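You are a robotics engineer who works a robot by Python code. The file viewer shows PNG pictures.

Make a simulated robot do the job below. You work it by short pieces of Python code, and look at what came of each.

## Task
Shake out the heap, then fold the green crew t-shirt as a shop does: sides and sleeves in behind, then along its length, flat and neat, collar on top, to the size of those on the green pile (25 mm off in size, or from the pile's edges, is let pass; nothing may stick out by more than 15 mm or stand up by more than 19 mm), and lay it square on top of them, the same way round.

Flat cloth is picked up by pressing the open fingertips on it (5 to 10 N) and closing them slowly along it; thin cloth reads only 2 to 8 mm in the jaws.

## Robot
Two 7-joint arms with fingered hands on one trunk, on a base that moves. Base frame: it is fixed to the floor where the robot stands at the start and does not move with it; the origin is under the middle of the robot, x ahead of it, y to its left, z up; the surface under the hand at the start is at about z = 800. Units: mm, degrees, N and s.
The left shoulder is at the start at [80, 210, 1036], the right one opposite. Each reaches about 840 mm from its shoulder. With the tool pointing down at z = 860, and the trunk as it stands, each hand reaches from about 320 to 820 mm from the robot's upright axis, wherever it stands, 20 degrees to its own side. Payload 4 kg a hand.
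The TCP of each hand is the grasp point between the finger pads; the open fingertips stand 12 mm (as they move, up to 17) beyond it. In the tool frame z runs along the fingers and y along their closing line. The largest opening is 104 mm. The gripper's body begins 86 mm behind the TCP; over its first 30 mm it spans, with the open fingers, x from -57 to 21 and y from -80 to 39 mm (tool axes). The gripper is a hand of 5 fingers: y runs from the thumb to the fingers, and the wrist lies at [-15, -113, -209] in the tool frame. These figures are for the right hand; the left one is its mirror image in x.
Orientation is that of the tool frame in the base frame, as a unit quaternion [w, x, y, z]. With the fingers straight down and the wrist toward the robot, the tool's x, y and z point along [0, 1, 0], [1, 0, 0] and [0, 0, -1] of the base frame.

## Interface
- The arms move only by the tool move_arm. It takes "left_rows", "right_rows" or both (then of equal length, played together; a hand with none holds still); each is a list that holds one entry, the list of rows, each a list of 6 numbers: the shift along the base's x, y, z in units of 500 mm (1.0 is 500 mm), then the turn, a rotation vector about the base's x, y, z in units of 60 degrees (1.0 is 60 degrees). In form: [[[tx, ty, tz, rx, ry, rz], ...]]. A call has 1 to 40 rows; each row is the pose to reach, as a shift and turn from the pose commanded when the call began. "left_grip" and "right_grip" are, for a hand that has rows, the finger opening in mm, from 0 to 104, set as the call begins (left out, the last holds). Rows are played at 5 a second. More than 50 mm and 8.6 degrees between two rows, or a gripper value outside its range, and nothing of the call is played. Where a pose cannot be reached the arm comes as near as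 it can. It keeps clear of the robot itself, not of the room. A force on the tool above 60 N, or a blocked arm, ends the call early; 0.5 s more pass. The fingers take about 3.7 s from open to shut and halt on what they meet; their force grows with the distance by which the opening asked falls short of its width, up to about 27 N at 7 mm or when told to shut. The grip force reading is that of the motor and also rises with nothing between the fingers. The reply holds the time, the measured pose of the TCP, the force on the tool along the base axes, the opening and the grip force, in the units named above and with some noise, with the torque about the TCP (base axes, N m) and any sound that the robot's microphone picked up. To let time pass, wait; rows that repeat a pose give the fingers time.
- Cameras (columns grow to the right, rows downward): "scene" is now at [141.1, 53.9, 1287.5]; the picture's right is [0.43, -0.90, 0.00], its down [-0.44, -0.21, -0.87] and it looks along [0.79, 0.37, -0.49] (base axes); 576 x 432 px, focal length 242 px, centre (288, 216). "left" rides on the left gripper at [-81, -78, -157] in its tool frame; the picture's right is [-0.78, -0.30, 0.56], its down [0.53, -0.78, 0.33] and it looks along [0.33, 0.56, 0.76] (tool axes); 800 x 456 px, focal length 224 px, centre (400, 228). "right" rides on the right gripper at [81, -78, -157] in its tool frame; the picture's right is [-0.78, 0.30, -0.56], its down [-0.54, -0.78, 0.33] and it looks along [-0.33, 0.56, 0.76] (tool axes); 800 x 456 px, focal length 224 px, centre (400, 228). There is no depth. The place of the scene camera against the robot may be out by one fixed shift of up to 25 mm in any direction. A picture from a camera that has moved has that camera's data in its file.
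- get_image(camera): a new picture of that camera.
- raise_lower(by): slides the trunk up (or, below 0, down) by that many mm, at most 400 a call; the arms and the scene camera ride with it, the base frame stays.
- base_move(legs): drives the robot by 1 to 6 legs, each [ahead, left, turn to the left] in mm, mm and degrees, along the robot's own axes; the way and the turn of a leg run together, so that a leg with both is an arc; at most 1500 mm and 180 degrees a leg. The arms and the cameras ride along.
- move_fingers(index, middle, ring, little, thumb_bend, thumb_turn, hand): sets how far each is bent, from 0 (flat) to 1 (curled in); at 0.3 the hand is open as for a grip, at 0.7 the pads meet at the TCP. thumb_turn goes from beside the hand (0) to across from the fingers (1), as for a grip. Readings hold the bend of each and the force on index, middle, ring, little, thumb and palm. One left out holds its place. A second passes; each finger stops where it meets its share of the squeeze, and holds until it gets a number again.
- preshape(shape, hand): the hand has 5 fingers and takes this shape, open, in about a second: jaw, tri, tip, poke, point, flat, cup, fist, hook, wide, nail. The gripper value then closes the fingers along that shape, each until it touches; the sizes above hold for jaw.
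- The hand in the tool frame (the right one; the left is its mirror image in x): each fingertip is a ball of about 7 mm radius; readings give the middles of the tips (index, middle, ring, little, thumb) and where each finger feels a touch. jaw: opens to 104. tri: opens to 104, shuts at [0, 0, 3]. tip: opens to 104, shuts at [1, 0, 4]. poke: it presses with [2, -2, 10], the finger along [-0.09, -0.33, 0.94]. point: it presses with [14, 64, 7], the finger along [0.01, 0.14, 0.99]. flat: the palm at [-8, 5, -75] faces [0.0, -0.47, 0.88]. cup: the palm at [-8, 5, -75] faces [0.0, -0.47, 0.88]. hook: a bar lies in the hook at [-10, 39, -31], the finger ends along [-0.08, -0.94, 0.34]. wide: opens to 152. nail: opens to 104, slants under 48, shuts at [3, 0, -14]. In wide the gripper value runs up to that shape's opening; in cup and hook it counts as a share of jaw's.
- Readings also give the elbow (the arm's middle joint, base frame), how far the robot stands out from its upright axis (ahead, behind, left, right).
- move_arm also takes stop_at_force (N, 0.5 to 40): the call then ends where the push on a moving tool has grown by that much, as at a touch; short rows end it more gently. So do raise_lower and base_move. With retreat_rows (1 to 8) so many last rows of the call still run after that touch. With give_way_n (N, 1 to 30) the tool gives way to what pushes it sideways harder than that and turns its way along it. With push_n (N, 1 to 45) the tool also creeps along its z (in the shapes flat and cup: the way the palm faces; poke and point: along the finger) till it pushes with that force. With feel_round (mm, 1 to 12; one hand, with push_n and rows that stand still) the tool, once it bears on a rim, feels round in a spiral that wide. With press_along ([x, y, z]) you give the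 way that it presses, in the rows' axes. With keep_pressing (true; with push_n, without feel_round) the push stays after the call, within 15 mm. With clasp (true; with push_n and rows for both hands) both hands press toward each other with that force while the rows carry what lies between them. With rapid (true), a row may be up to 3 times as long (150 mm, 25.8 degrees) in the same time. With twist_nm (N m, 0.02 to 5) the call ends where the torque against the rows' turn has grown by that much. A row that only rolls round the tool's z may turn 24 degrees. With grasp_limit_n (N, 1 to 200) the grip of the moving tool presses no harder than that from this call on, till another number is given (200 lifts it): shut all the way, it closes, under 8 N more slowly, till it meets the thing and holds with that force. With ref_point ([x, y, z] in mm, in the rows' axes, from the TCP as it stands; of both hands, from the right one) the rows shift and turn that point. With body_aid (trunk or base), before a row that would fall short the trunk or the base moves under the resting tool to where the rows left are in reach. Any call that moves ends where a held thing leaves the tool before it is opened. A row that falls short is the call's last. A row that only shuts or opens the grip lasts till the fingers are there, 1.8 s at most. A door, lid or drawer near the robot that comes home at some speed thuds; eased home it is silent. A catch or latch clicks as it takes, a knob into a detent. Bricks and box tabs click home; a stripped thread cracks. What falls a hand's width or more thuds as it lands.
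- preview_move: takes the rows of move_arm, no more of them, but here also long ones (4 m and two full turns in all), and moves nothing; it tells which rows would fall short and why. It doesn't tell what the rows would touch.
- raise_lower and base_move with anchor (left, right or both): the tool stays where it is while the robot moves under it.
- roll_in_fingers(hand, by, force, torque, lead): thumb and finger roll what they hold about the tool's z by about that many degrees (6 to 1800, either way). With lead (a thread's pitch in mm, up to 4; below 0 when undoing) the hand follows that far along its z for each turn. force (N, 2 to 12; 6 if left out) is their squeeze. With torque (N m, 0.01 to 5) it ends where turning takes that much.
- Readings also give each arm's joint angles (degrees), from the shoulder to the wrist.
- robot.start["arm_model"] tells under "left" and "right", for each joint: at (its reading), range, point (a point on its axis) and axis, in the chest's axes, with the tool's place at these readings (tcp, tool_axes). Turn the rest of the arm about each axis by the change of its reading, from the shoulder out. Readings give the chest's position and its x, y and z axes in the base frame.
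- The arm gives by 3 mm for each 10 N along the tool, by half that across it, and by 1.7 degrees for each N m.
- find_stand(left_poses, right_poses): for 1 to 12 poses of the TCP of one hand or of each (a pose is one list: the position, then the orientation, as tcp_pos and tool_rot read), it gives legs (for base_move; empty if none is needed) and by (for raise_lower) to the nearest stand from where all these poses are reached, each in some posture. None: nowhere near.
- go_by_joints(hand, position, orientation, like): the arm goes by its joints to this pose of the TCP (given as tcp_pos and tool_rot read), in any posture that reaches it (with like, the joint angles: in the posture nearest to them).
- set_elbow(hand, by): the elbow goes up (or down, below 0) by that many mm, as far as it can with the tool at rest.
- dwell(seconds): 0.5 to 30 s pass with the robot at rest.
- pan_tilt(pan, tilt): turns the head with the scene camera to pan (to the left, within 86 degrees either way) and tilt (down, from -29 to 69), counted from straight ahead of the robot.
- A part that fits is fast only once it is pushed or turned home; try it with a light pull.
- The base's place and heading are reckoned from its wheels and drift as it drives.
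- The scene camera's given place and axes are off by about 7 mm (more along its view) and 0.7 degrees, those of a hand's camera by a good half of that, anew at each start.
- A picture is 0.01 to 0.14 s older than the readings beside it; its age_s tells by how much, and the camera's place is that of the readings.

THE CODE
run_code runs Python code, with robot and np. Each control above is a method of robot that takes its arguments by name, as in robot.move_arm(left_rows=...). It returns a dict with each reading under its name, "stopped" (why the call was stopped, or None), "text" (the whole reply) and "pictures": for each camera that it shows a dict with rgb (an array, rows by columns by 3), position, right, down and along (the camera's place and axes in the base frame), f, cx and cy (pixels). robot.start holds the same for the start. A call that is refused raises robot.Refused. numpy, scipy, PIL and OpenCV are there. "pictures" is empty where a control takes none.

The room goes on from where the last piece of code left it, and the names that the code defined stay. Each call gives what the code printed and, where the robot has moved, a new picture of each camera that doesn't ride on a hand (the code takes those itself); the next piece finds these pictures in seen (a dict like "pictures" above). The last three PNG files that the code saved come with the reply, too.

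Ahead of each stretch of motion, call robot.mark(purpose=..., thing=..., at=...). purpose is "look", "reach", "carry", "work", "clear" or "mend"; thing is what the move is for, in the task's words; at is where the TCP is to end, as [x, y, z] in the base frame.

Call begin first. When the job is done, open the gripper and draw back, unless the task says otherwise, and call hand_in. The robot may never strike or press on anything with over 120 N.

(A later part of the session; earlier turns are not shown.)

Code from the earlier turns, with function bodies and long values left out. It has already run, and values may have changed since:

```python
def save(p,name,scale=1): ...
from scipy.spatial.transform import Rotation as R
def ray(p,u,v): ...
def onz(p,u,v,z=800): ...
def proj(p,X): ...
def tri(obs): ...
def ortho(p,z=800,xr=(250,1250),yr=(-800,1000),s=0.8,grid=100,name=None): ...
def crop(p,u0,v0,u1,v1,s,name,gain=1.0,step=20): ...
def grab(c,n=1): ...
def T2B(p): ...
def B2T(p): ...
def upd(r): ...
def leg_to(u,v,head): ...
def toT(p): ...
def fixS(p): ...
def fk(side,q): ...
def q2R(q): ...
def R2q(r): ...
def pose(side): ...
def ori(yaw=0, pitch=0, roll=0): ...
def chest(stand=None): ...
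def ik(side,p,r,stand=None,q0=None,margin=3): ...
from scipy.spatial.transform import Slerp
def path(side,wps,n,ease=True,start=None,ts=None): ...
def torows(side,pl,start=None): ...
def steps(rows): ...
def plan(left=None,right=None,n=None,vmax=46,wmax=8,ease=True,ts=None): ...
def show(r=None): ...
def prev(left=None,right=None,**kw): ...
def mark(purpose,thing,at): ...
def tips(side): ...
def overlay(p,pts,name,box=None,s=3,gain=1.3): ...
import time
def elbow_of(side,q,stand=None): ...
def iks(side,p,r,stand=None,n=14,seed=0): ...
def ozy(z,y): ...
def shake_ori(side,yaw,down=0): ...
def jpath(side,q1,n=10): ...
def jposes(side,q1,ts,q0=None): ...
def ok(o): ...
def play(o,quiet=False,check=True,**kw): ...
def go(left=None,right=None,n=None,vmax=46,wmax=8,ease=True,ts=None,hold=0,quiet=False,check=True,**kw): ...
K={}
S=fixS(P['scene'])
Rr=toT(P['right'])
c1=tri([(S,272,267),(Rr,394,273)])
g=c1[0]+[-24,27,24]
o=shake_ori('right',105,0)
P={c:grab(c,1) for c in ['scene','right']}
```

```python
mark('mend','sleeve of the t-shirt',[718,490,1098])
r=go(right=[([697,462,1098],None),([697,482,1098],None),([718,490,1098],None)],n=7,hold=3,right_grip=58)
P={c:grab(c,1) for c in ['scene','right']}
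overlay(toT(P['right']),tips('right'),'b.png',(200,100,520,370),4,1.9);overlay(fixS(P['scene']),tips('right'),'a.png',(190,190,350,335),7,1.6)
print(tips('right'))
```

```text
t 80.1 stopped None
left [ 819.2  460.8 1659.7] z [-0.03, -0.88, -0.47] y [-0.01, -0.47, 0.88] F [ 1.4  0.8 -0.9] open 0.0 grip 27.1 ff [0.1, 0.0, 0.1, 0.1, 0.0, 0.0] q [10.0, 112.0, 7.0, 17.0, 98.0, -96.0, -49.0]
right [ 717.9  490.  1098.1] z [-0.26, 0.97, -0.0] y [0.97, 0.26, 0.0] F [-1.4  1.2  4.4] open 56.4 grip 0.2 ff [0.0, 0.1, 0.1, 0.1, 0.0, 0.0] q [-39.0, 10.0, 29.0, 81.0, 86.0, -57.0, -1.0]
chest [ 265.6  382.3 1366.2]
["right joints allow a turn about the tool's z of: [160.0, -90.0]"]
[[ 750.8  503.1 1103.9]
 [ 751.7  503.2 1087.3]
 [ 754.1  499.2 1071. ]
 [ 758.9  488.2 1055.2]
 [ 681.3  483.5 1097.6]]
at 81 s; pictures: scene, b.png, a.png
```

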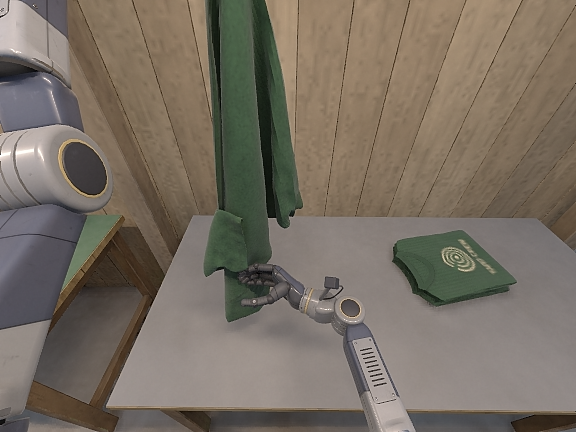

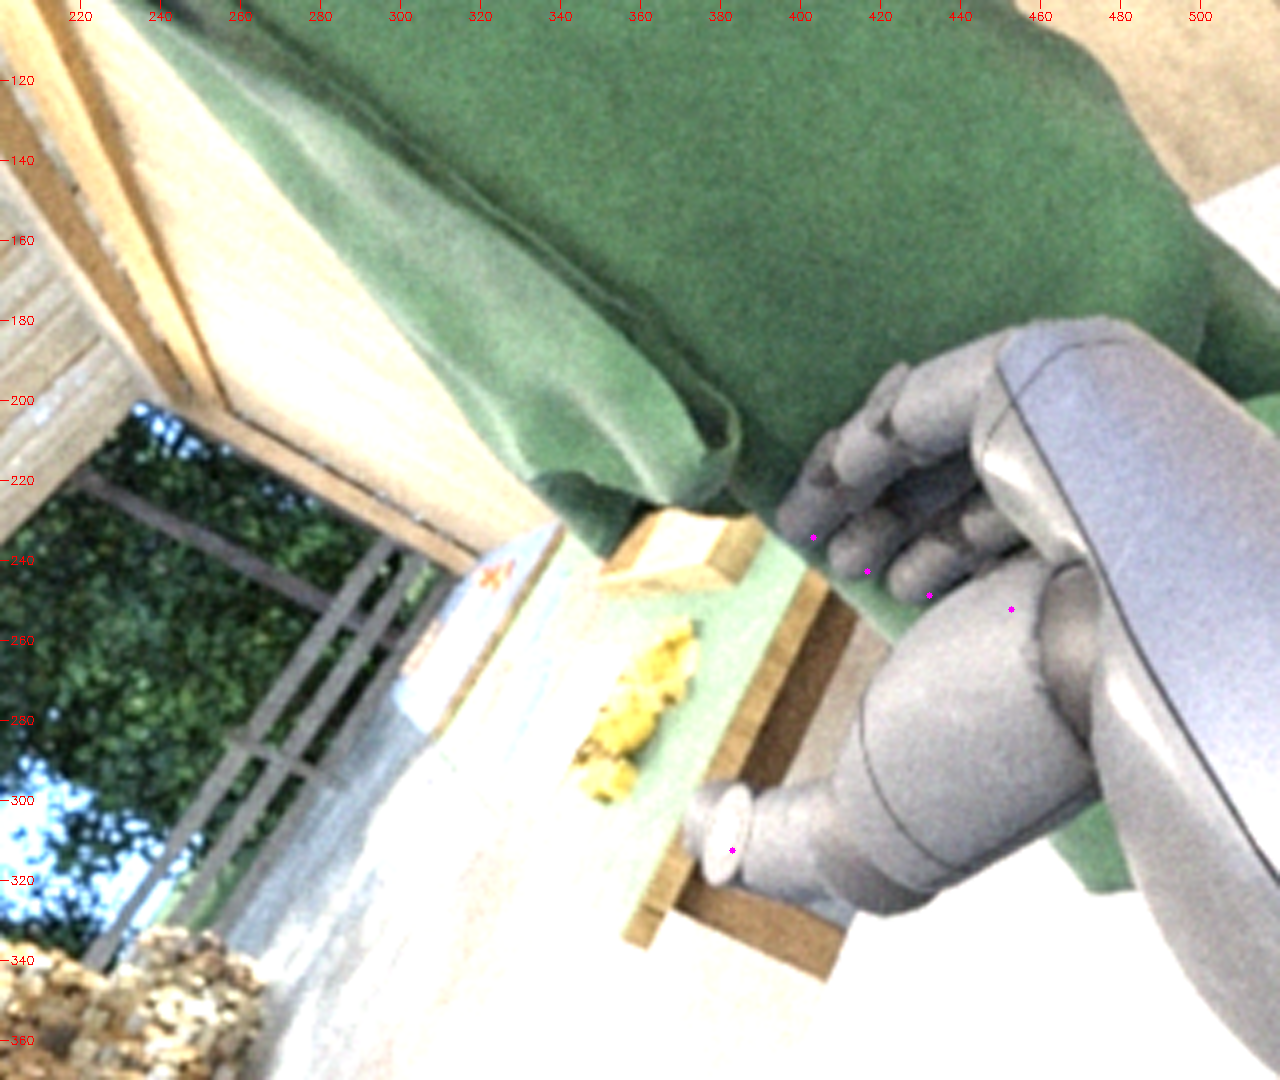

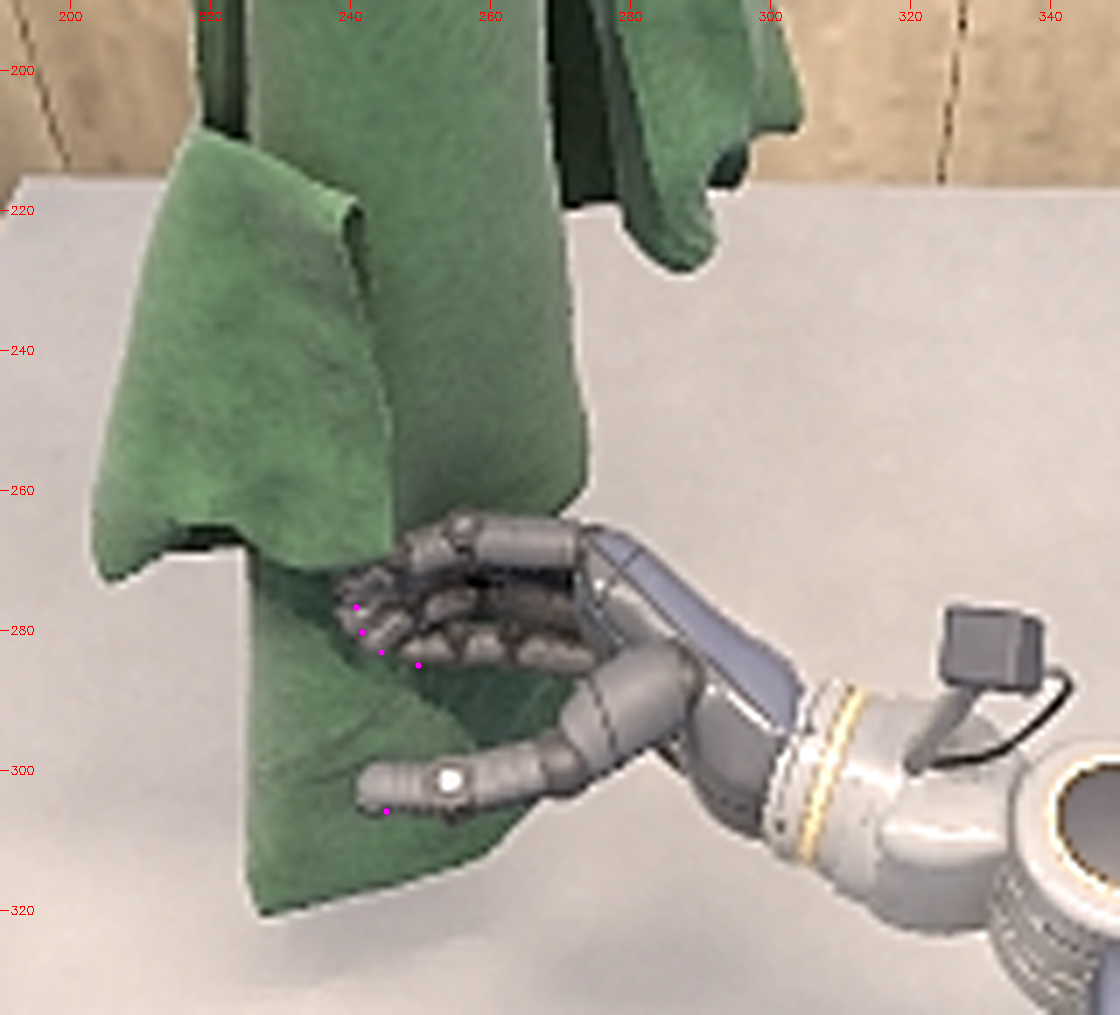

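```python
def palmup(yaw,up=45):
    a=np.radians(yaw);e=np.radians(up)
    return ozy([np.cos(a)*np.cos(e),np.sin(a)*np.cos(e),np.sin(e)],[np.cos(a)*np.sin(e),np.sin(a)*np.sin(e),-np.cos(e)])
wl=[([870,470,1720],ori(-65,70))]
o=palmup(57,42)
wr=[([680,440,1090],None),([740,350,1130],o)]
print(ik('left',*wl[-1]),ik('right',*wr[-1]),ik('right',[800,425,1220],o))
mark('mend','sleeve of the t-shirt',wr[-1][0])
r=go(left=wl,right=wr,hold=10,right_grip=56)
time.sleep(3)
P={c:grab(c,1) for c in ['scene','right']}
overlay(toT(P['right']),tips('right'),'b.png',None,2,1.7);overlay(fixS(P['scene']),tips('right'),'a.png',(190,150,370,335),6,1.6)
print(tips('right'))
```

```text
(array([ 10.1, 106.2,   4.4,  37.8,  85.6, -70.7, -38.1]), 0.0004972275090261143) (array([-34.2,  -5.8,  33.1,  92.1, 101.1, -55.7,  83.2]), 0.0007627142518038351) (array([-40. ,  13. ,  33.8,  93.8,  77.2, -51.3, 104.6]), 0.0012295403635603159)
t 86.2 stopped None
left [ 869.7  470.  1719.5] z [0.39, -0.85, -0.34] y [0.14, -0.31, 0.94] F [ 1.1  0.9 -2.5] open 0.0 grip 26.7 ff [0.0, 0.1, 0.0, 0.0, 0.0, 0.0] q [11.0, 106.0, 2.0, 39.0, 88.0, -70.0, -38.0]
right [ 740.   349.5 1129.9] z [0.41, 0.62, 0.67] y [0.37, 0.56, -0.74] F [-4.5  0.5  2.9] open 55.8 grip 0.0 ff [0.0, 0.1, 0.1, 0.0, 0.0, 0.0] q [-38.0, -7.0, 36.0, 92.0, 103.0, -55.0, 83.0]
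chest [ 265.4  382.  1367. ]
["left joints allow a turn about the tool's z of: [10.0, -70.0]", "right joints allow a turn about the tool's z of: [90.0, -30.0]"]
[[ 759.3  368.8 1106.6]
 [ 745.1  377.6 1106.3]
 [ 730.6  385.  1103.4]
 [ 712.6  386.6 1094.7]
 [ 728.4  331.6 1158.9]]
at 88 s; pictures: scene, b.png, a.png
```

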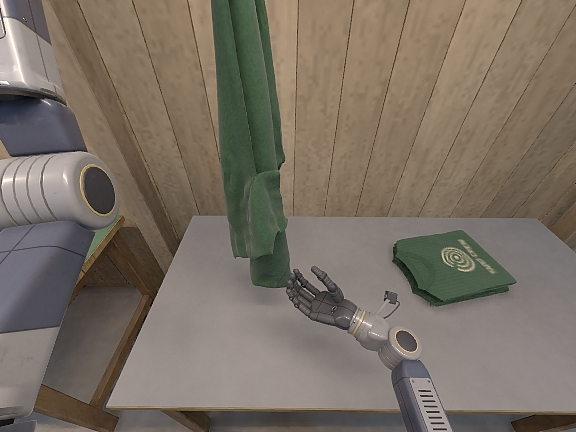

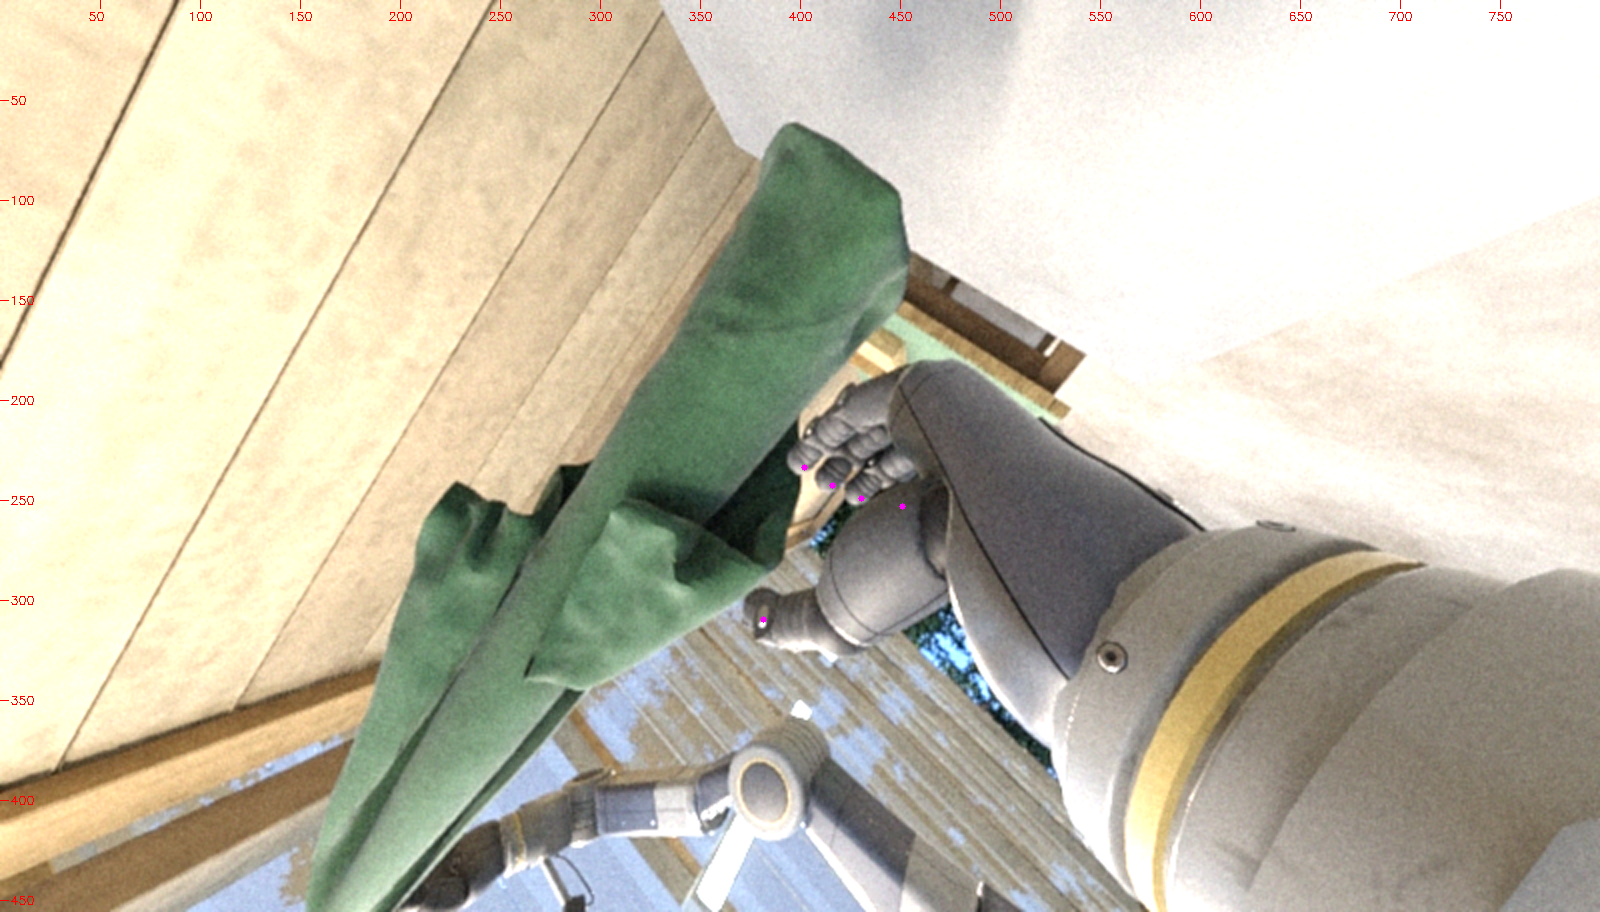

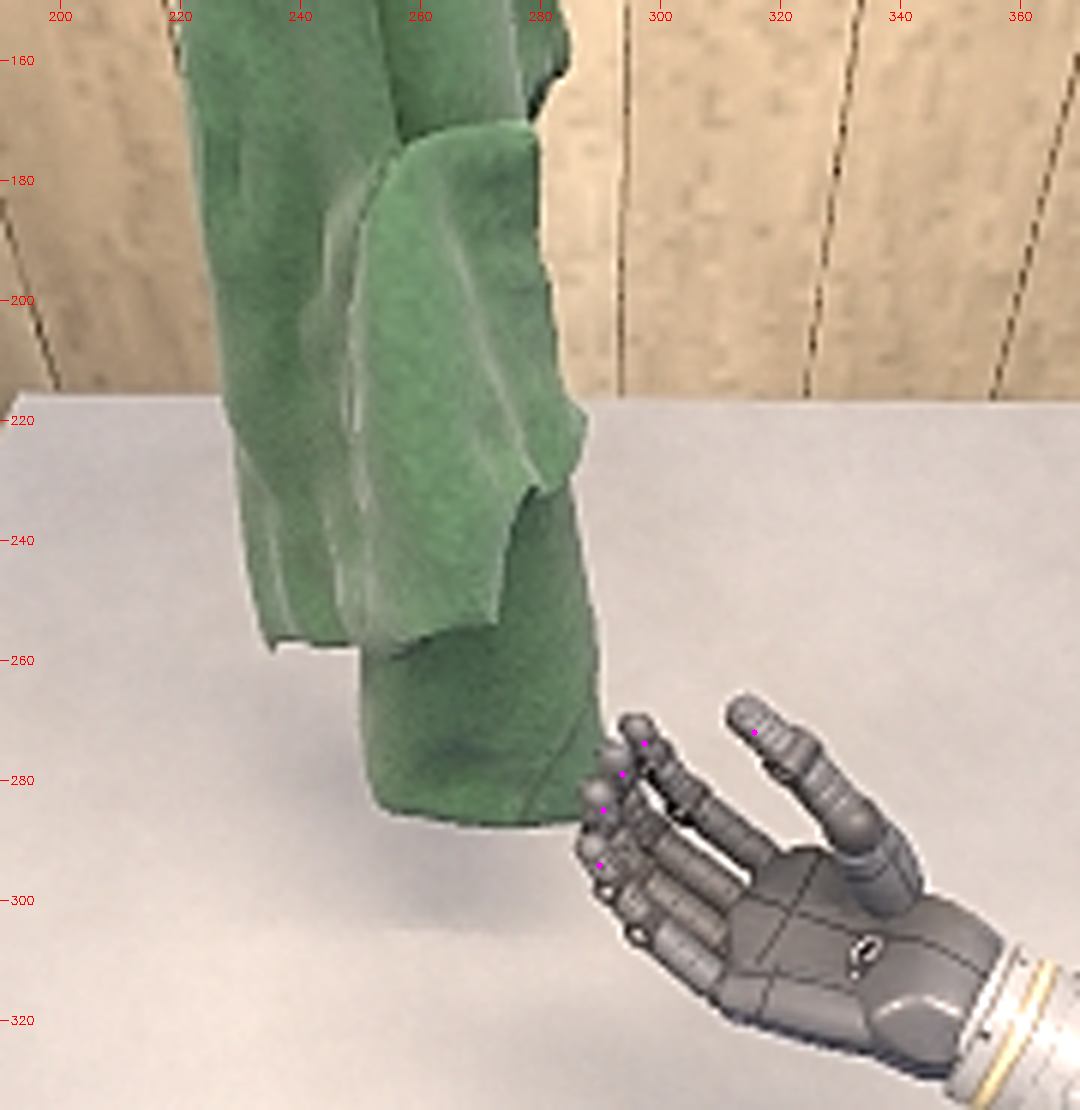

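```python
P={c:grab(c,1) for c in ['scene','right']};P7=dict(P)
crop(P['scene'],220,165,310,295,8,'a.png',1.8,10);crop(P['right'],250,210,410,360,7,'b.png',2.0,10)
```

```text
at 88 s; pictures: a.png, b.png
```

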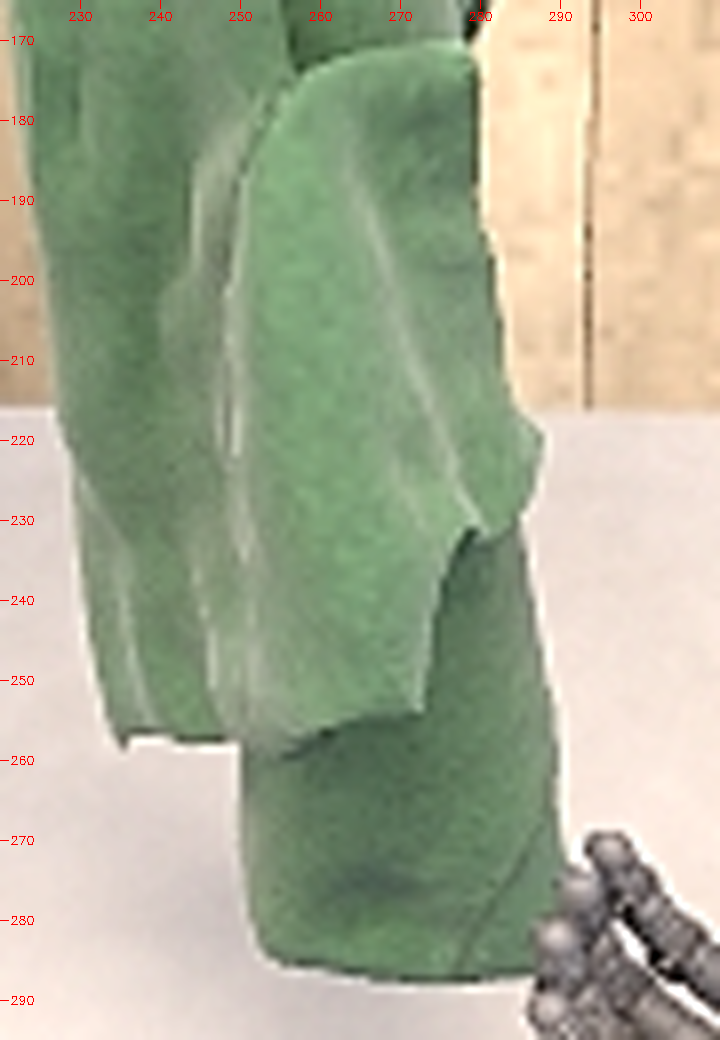

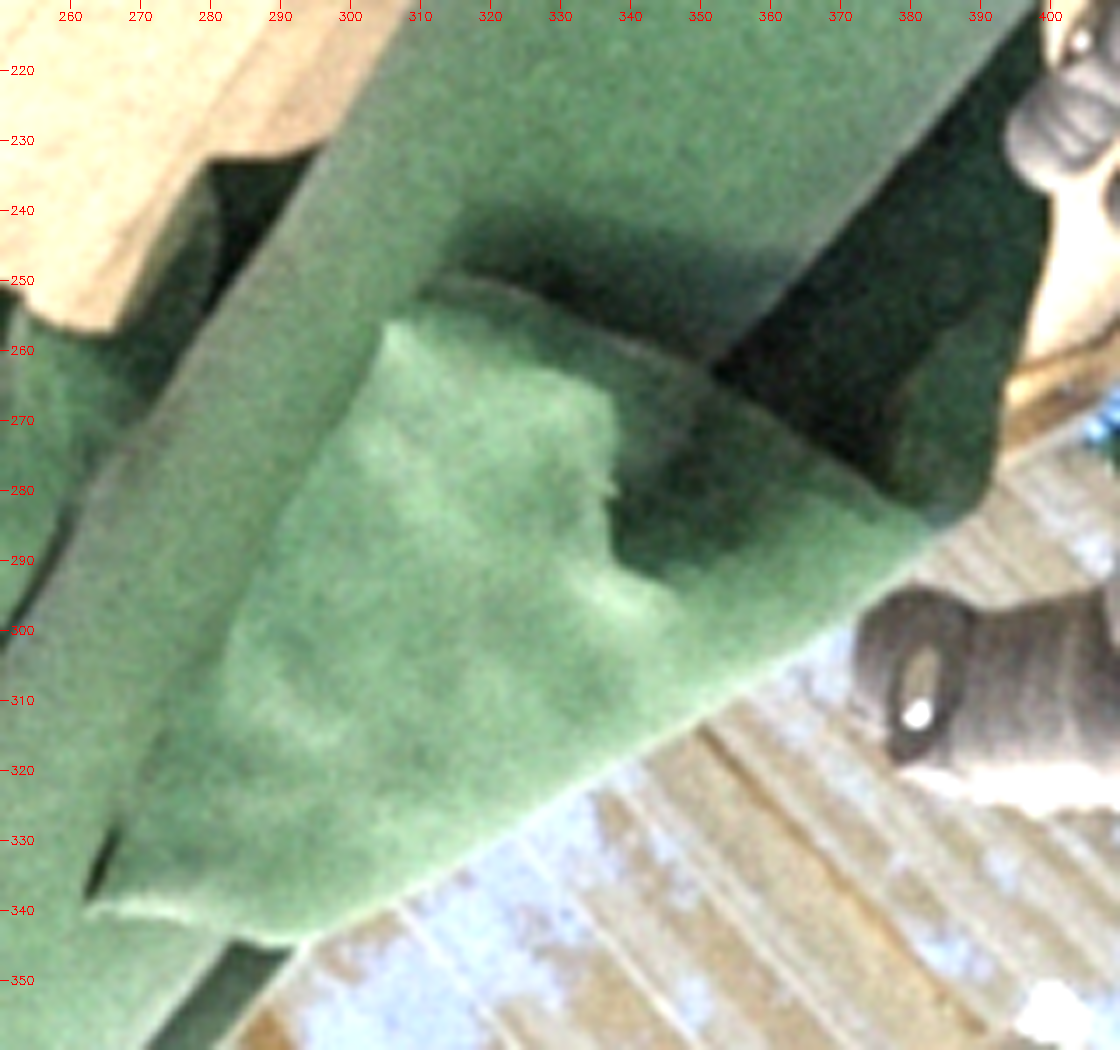

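```python
S=fixS(P7['scene']);Rr=toT(P7['right']);A=pose('left')[0]
for nm,(a,b) in dict(armpit=((257,174),(291,345)),slv_low=((279,171),(262,340)),slv_top=((287.5,220),(305,256)),c2=((282,232),(337,267)),mid=((278,231),(338,290)),mid2=((276,234),(346,293)),sh=((272.5,253.5),(382,285)),sh1=((272.5,253.5),(390,282)),sh2=((255,259.5),(392,270))).items():
    X,e=tri([(S,*a),(Rr,*b)]);K[nm]=X;print(nm,X,round(e[0],1),'from hand',round(np.linalg.norm(X-A)))
for uv in [(312,250),(335,257),(352,263),(370,274)]:
    print(uv,[onz(Rr,*uv,z=z) for z in(1180,1200,1220)])
print(Rr['position'])
```

```text
armpit [ 813.   451.6 1348.4] 1.5 from hand 376
slv_low [ 837.   412.2 1339.8] 2.5 from hand 385
slv_top [ 843.8  394.2 1202.4] 0.7 from hand 523
c2 [ 809.9  407.4 1193.6] 2.8 from hand 533
mid [ 792.7  414.4 1216.4] 1.2 from hand 512
mid2 [ 784.   418.7 1215. ] 1.9 from hand 514
sh [ 756.5  426.2 1180.6] 3.2 from hand 552
sh1 [ 754.9  427.7 1175. ] 8.0 from hand 558
sh2 [ 758.7  464.1 1164.9] 2.7 from hand 566
(312, 250) [array([ 828.1,  371.8, 1180. ]), array([ 851.2,  414.5, 1200. ]), array([ 874.4,  457.1, 1220. ])]
(335, 257) [array([ 813.4,  398.6, 1180. ]), array([ 833.6,  446.7, 1200. ]), array([ 853.7,  494.8, 1220. ])]
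(352, 263) [array([ 799.3,  419.7, 1180. ]), array([ 816.6,  472.2, 1200. ]), array([ 833.9,  524.6, 1220. ])]
(370, 274) [array([ 775.5,  432.1, 1180. ]), array([ 787.9,  487.1, 1200. ]), array([ 800.2,  542.1, 1220. ])]
[ 715.1  164.  1082.5]
at 88 s; pictures: none, as the robot has not moved
```

```python
o=palmup(68,46);g=np.array([803,421,1214.]);zd=o.as_matrix()[:,2]
mark('mend','sleeve of the t-shirt',g)
r=go(right=[(g-zd*55+[0,0,-5],o),(g,o)],n=6,right_grip=68)
P={c:grab(c,1) for c in ['scene','right']}
overlay(toT(P['right']),tips('right'),'b.png',(250,150,520,400),4,1.9);overlay(fixS(P['scene']),tips('right'),'a.png',(210,160,350,300),7,1.6)
print(tips('right'))
```

```text
t 89.8 stopped None
left [ 870.1  470.  1719.7] z [0.4, -0.85, -0.34] y [0.14, -0.31, 0.94] F [-0.2  1.8 -2.3] open 0.0 grip 27.5 ff [0.0, 0.1, 0.0, 0.0, 0.1, 0.0] q [11.0, 106.0, 2.0, 39.0, 88.0, -70.0, -38.0]
right [ 802.9  421.9 1214.2] z [0.26, 0.65, 0.71] y [0.27, 0.66, -0.7] F [-2.9 -0.7  3.9] open 65.6 grip 0.0 ff [0.1, 0.1, 0.1, 0.1, 0.0, 0.0] q [-34.0, 20.0, 36.0, 83.0, 84.0, -69.0, 96.0]
chest [ 265.9  382.3 1367. ]
["right joints allow a turn about the tool's z of: [80.0, -50.0]"]
[[ 819.9  449.8 1189.3]
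 [ 804.7  455.9 1187.7]
 [ 789.1  459.3 1184.9]
 [ 772.3  457.1 1176.5]
 [ 793.1  395.4 1245.8]]
at 90 s; pictures: scene, b.png, a.png
```

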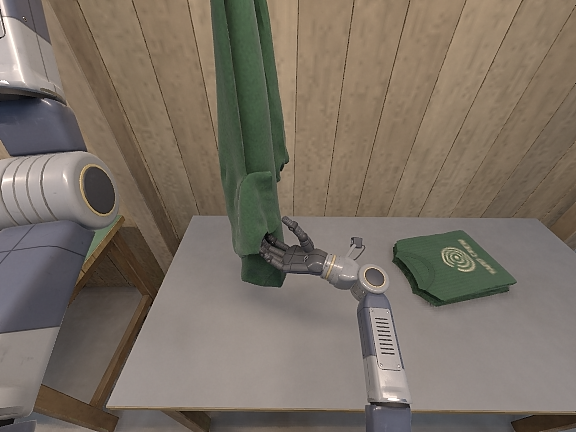

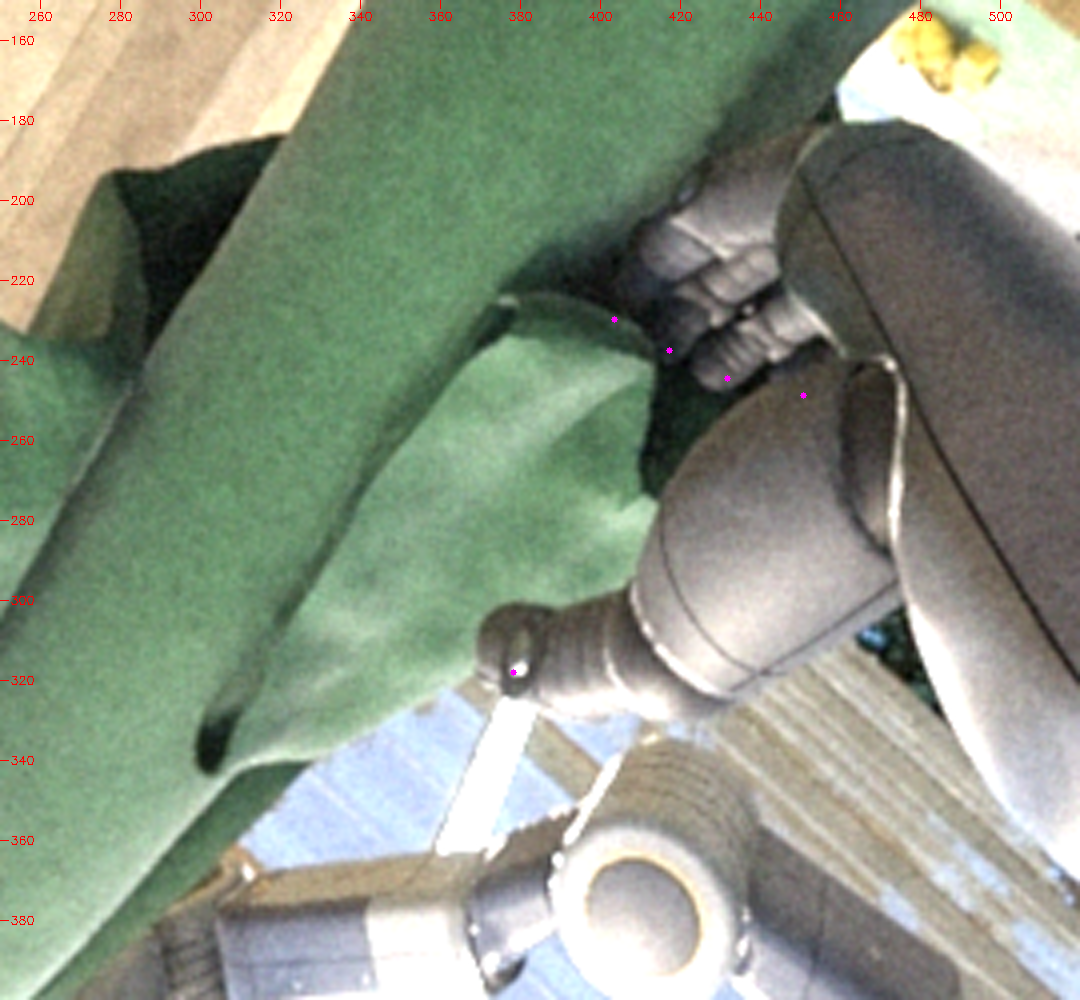

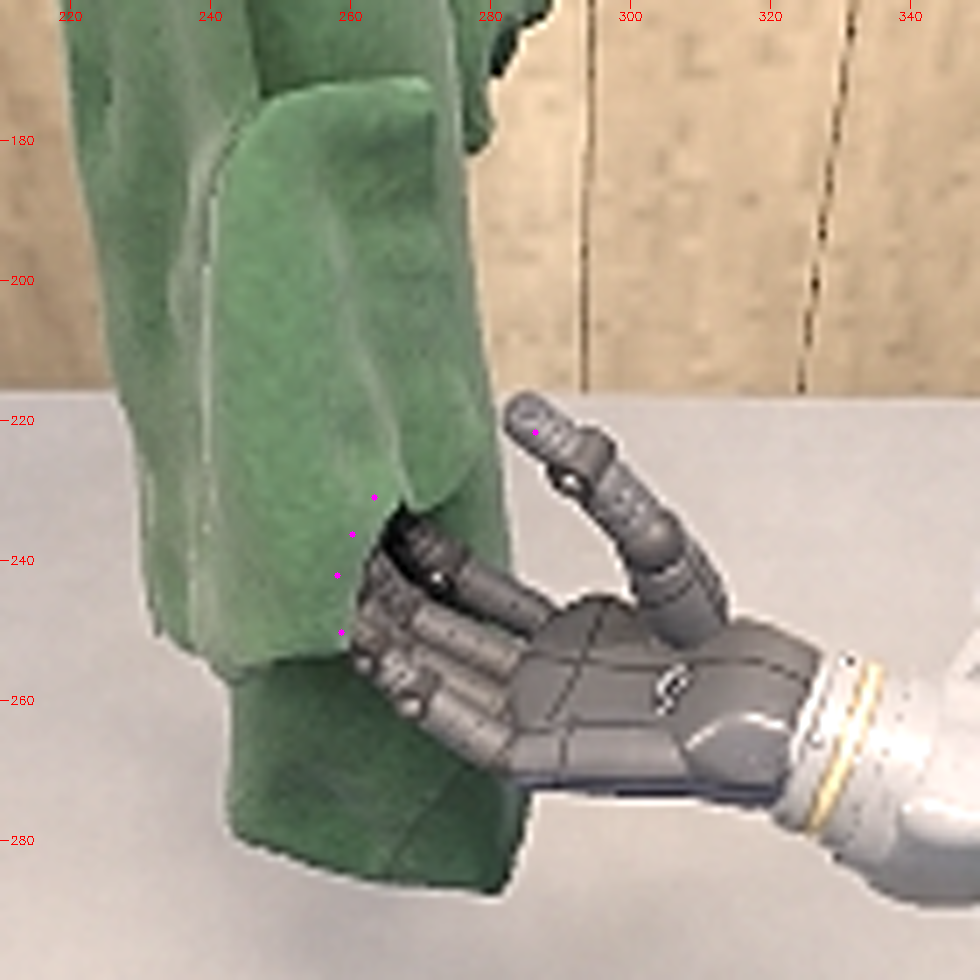

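```python
p,_=pose('right');g=p+[5,14,12]
mark('mend','sleeve of the t-shirt',g)
r=go(right=[(g,None)],n=7,hold=3,right_grip=0)
P={c:grab(c,1) for c in ['scene','right']}
overlay(toT(P['right']),tips('right'),'b.png',(250,150,520,400),3,1.9);overlay(fixS(P['scene']),tips('right'),'a.png',(210,160,350,300),6,1.6)
```

```text
t 93.3 stopped None
left [ 870.   470.2 1719.6] z [0.4, -0.85, -0.34] y [0.14, -0.31, 0.94] F [-0.2  2.  -2.3] open 0.0 grip 26.7 ff [0.0, 0.0, 0.0, 0.0, 0.1, 0.0] q [11.0, 106.0, 2.0, 39.0, 88.0, -70.0, -38.0]
right [ 808.   436.1 1225.9] z [0.26, 0.65, 0.71] y [0.27, 0.66, -0.7] F [-3.4  0.2  4.4] open 1.4 grip 0.1 ff [0.0, 0.1, 0.0, 0.1, 0.1, 0.1] q [-35.0, 21.0, 35.0, 83.0, 83.0, -67.0, 98.0]
chest [ 266.   382.4 1366.9]
["right joints allow a turn about the tool's z of: [80.0, -50.0]"]
at 94 s; pictures: scene, b.png, a.png
```

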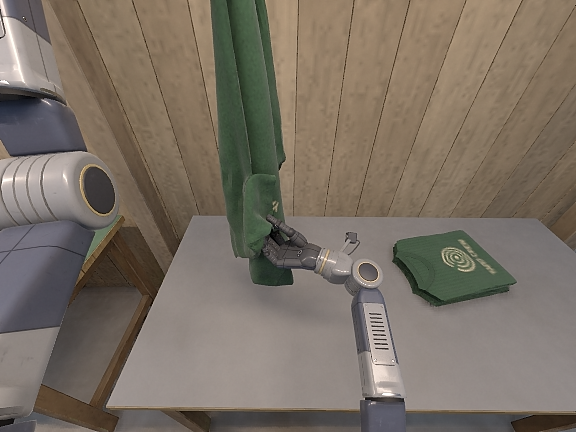

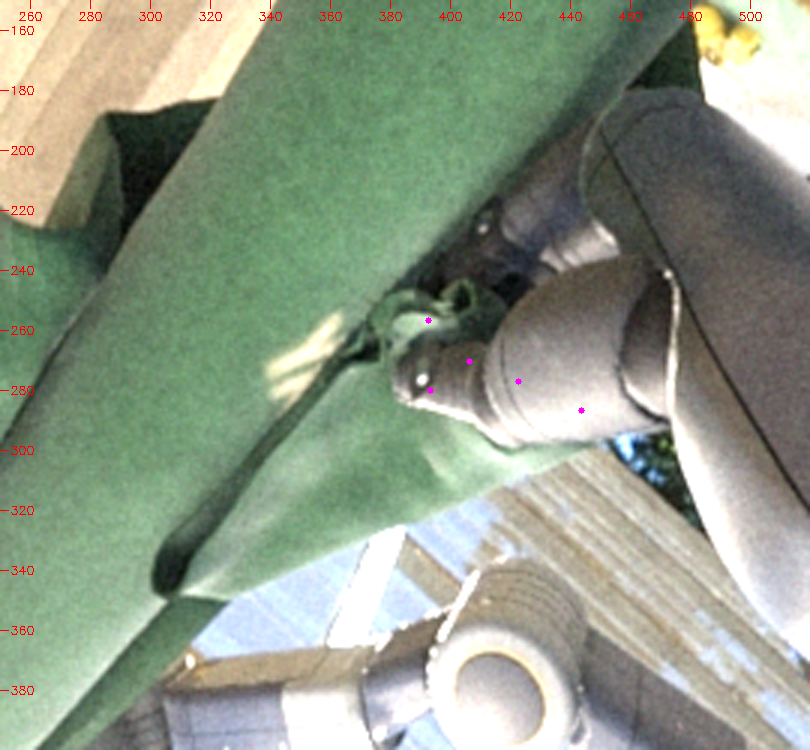

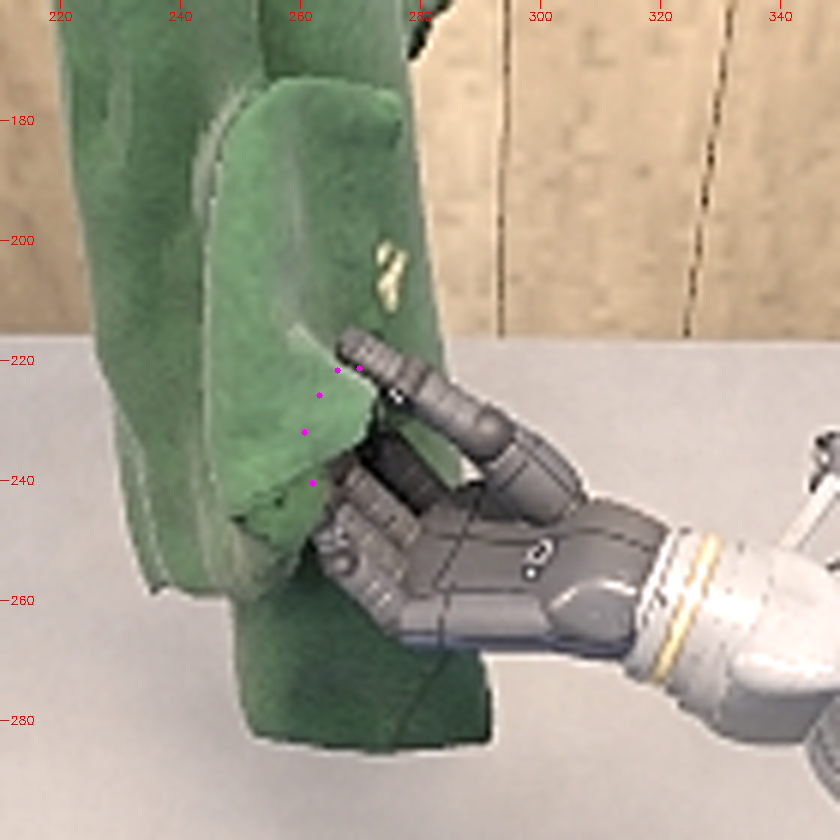

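```python
r=upd(robot.dwell(seconds=0.5));show(r)
```

```text
t 95.8 stopped None
left [ 870.   470.3 1719.6] z [0.4, -0.85, -0.34] y [0.14, -0.31, 0.94] F [-0.3  1.8 -2.4] open 0.0 grip 27.1 ff [0.0, 0.1, 0.0, 0.0, 0.0, 0.0] q [11.0, 106.0, 2.0, 39.0, 88.0, -70.0, -38.0]
right [ 808.   436.2 1225.9] z [0.26, 0.65, 0.71] y [0.27, 0.66, -0.7] F [-3.4  0.2  4.4] open 0.0 grip 27.2 ff [0.0, 0.1, 0.0, 0.0, 0.0, 0.0] q [-35.0, 21.0, 35.0, 83.0, 83.0, -67.0, 98.0]
chest [ 266.   382.4 1366.9]
at 96 s; pictures: scene
```

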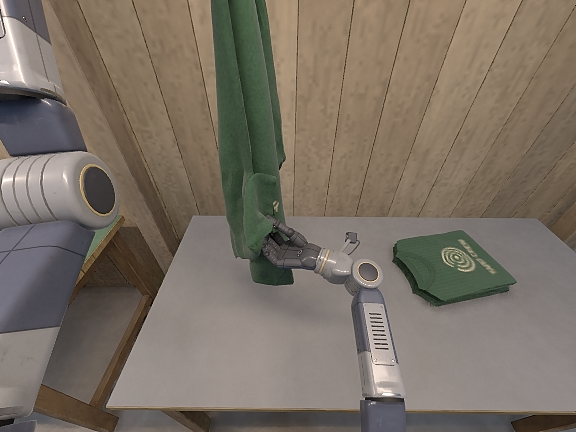

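```python
oR=R.from_euler('y',-30,degrees=True)*ozy([0,0.7,-0.7],[1,0,0])
oL=ori(-10,38)
sl=Slerp([0,1],R.concatenate([pose('right')[1],oR]));sL=Slerp([0,1],R.concatenate([pose('left')[1],oL]))
wl=[([850,580,1630],sL(0.5)),([820,690,1480],oL)]
wr=[([800,300,1310],sl(0.5)),([820,205,1480],oR)]
print(ik('left',*wl[-1]),ik('right',*wr[-1]))
o=plan(left=wl,right=wr,ts=[.5,1]);n=len(o['left_rows'][0])
a=path('left',wl,n,ts=[.5,1]);b=path('right',wr,n,ts=[.5,1]);print(n,[round(np.linalg.norm(x[0]-y[0])) for x,y in zip(a,b)])
mark('work','t-shirt: spread it to shake out',wr[-1][0])
r=play(o)
time.sleep(2)
P={c:grab(c,1) for c in ['scene','right','left']}
crop(P['scene'],0,0,576,432,2.4,'a.png',1.4,50);crop(P['right'],0,0,800,456,1.5,'b.png',1.4,50);crop(P['left'],0,0,800,456,1.5,'c.png',1.4,50)
```

```text
(array([ 35.7,  76.4,  -7.5,  96.3,  45.1, -94.6,   0. ]), 0.000661688738482015) (array([ 19.9,  70.5,   3.5,  95.2,  53.1, -95.1,  24.8]), 0.0004549715225928325)
20 [496, 489, 479, 470, 461, 452, 444, 437, 432, 428, 426, 424, 424, 426, 431, 439, 450, 465, 478, 485]
t 100.9 stopped None
left [ 820.1  688.9 1479.9] z [0.6, -0.11, -0.79] y [0.78, -0.14, 0.61] F [0.2 0.9 0.1] open 0.0 grip 27.0 ff [0.0, 0.0, 0.0, 0.1, 0.1, 0.0] q [45.0, 79.0, -18.0, 96.0, 54.0, -88.0, 7.0]
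right [ 820.1  205.  1479.9] z [0.35, 0.71, -0.61] y [0.87, 0.0, 0.5] F [-1.1  1.7  0.8] open 0.0 grip 26.5 ff [0.1, 0.1, 0.0, 0.0, 0.0, 0.0] q [14.0, 72.0, 11.0, 95.0, 48.0, -100.0, 21.0]
chest [ 265.9  382.3 1366.3]
["left joints allow a turn about the tool's z of: [90.0, -70.0]", "right joints allow a turn about the tool's z of: [90.0, -110.0]"]
at 103 s; pictures: scene, a.png, b.png, c.png
```

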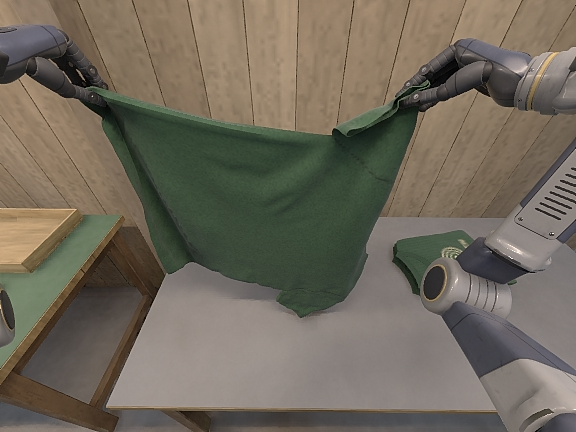

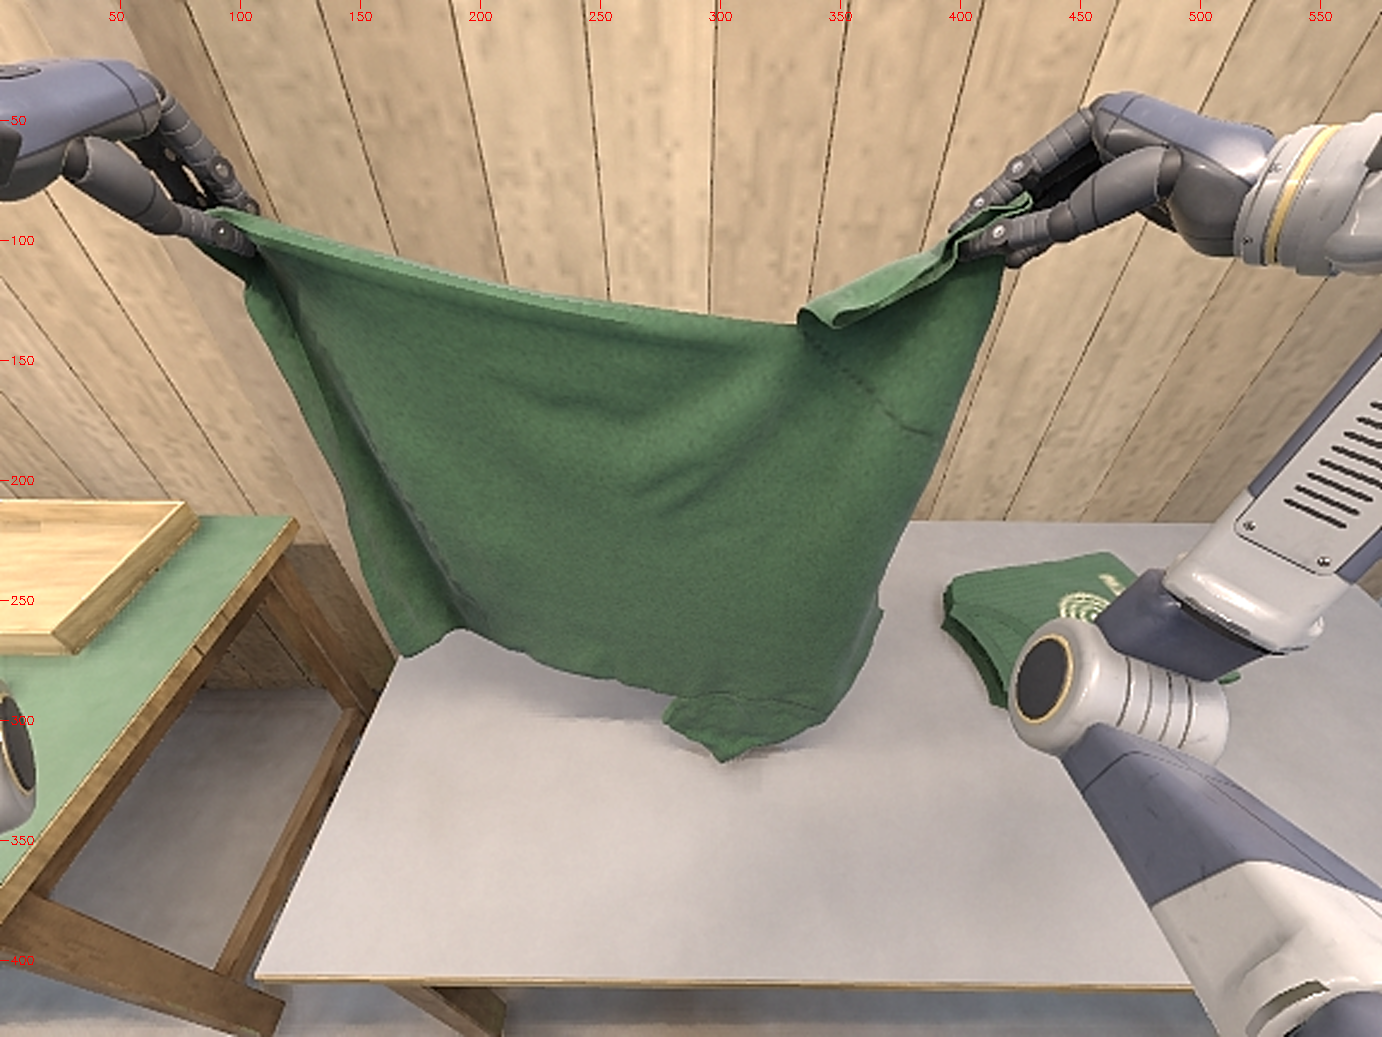

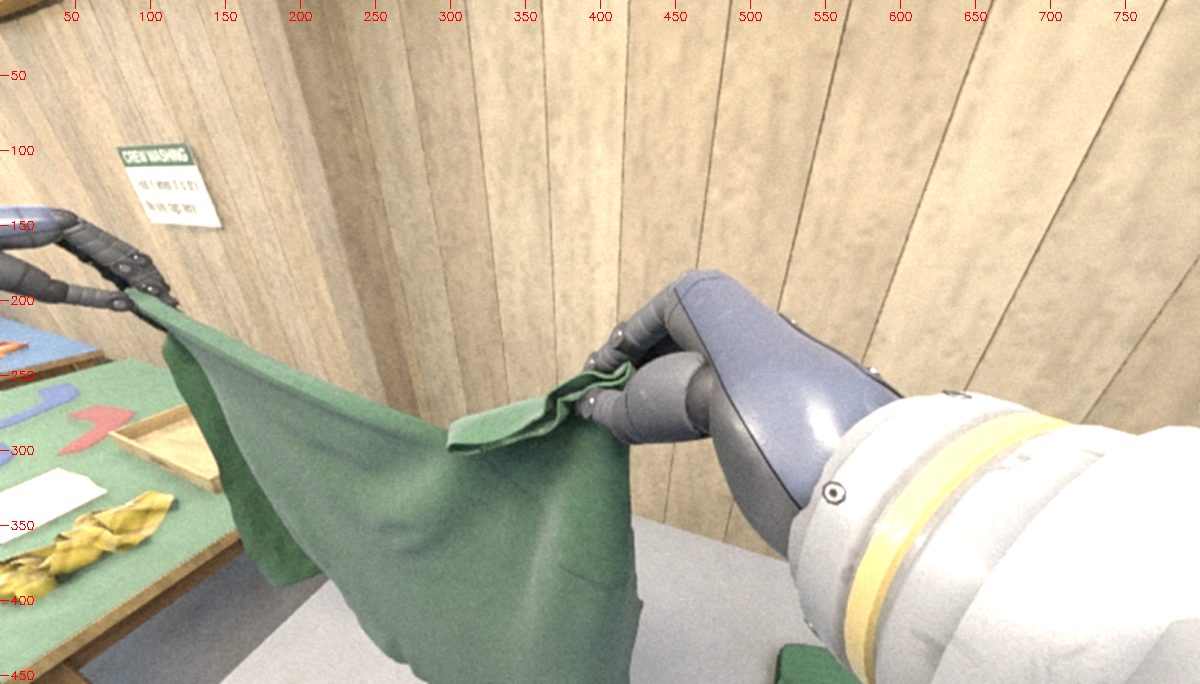

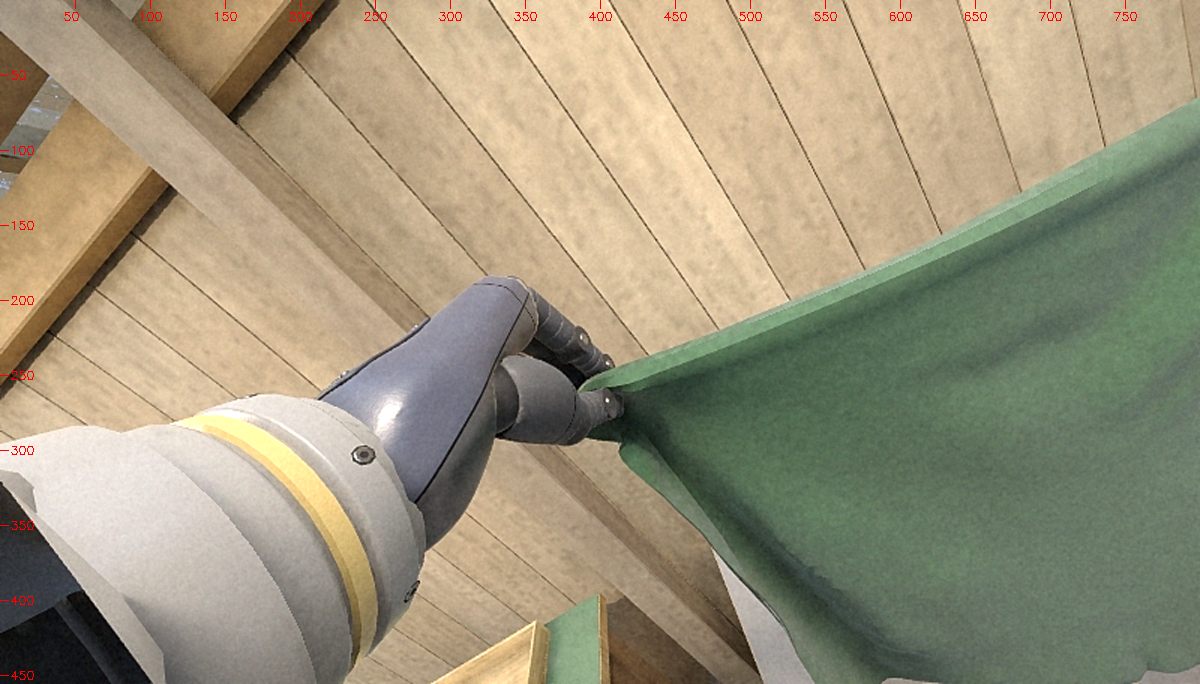

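```python
S=fixS(P['scene']);Rr=toT(P['right']);L=toT(P['left'])
print('neck',tri([(S,367.5,255),(Rr,428,403)]),'hemB',tri([(S,168,274),(Rr,184,390)]),'armpit',tri([(S,332,131),(Rr,299,287)]),'shoulder',tri([(S,391,182),(Rr,423,398)]))
pl,rl=pose('left');pr,rr=pose('right')
Lp=np.array([820,697,1490.]);Rp=np.array([820,205,1555.])
seq=[(0,-30),(25,55),(-20,-35),(25,55),(-20,-35),(10,30),(0,0),(0,0)]
a=path('left',[(Lp,None)],3)+[(Lp+[du,0,dz],rl) for du,dz in seq]
b=path('right',[(Rp,None)],3)+[(Rp+[du,0,dz],rr) for du,dz in seq]
o=dict(left_rows=[torows('left',a)],right_rows=[torows('right',b)])
mark('work','t-shirt: shake out',Rp)
r=play(o,rapid=True)
time.sleep(2)
P={c:grab(c,1) for c in ['scene','right','left']}
crop(P['scene'],0,0,576,432,2.4,'a.png',1.4,50);crop(P['right'],0,0,800,456,1.5,'b.png',1.4,50)
```

```text
neck (array([ 933.9,  167.8, 1028.8]), [45.62612533379734, 45.626125333797425]) hemB (array([ 809.2,  725.3, 1028.2]), [1.9899723582706803, 1.9899723582707176]) armpit (array([ 818.4,  319.4, 1430.9]), [0.35570391537713875, 0.35570391537712887]) shoulder (array([ 829.4,  180.4, 1316.7]), [7.248867084338989, 7.248867084339167])
t 106.6 stopped None
left [ 820.3  697.2 1490.7] z [0.61, -0.11, -0.79] y [0.78, -0.14, 0.62] F [ 0.1 -0.4 -2.3] open 0.0 grip 27.1 ff [0.0, 0.0, 0.0, 0.0, 0.0, 0.0] q [45.0, 81.0, -17.0, 94.0, 55.0, -88.0, 6.0]
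right [ 819.8  203.9 1555.1] z [0.35, 0.71, -0.61] y [0.87, 0.0, 0.5] F [-1.2  2.1  2.8] open 0.0 grip 27.3 ff [0.1, 0.1, 0.1, 0.0, 0.0, 0.0] q [15.0, 86.0, 10.0, 85.0, 46.0, -102.0, 24.0]
chest [ 265.7  382.4 1366.3]
["left joints allow a turn about the tool's z of: [90.0, -70.0]", "right joints allow a turn about the tool's z of: [60.0, -100.0]"]
at 108 s; pictures: scene, a.png, b.png
```

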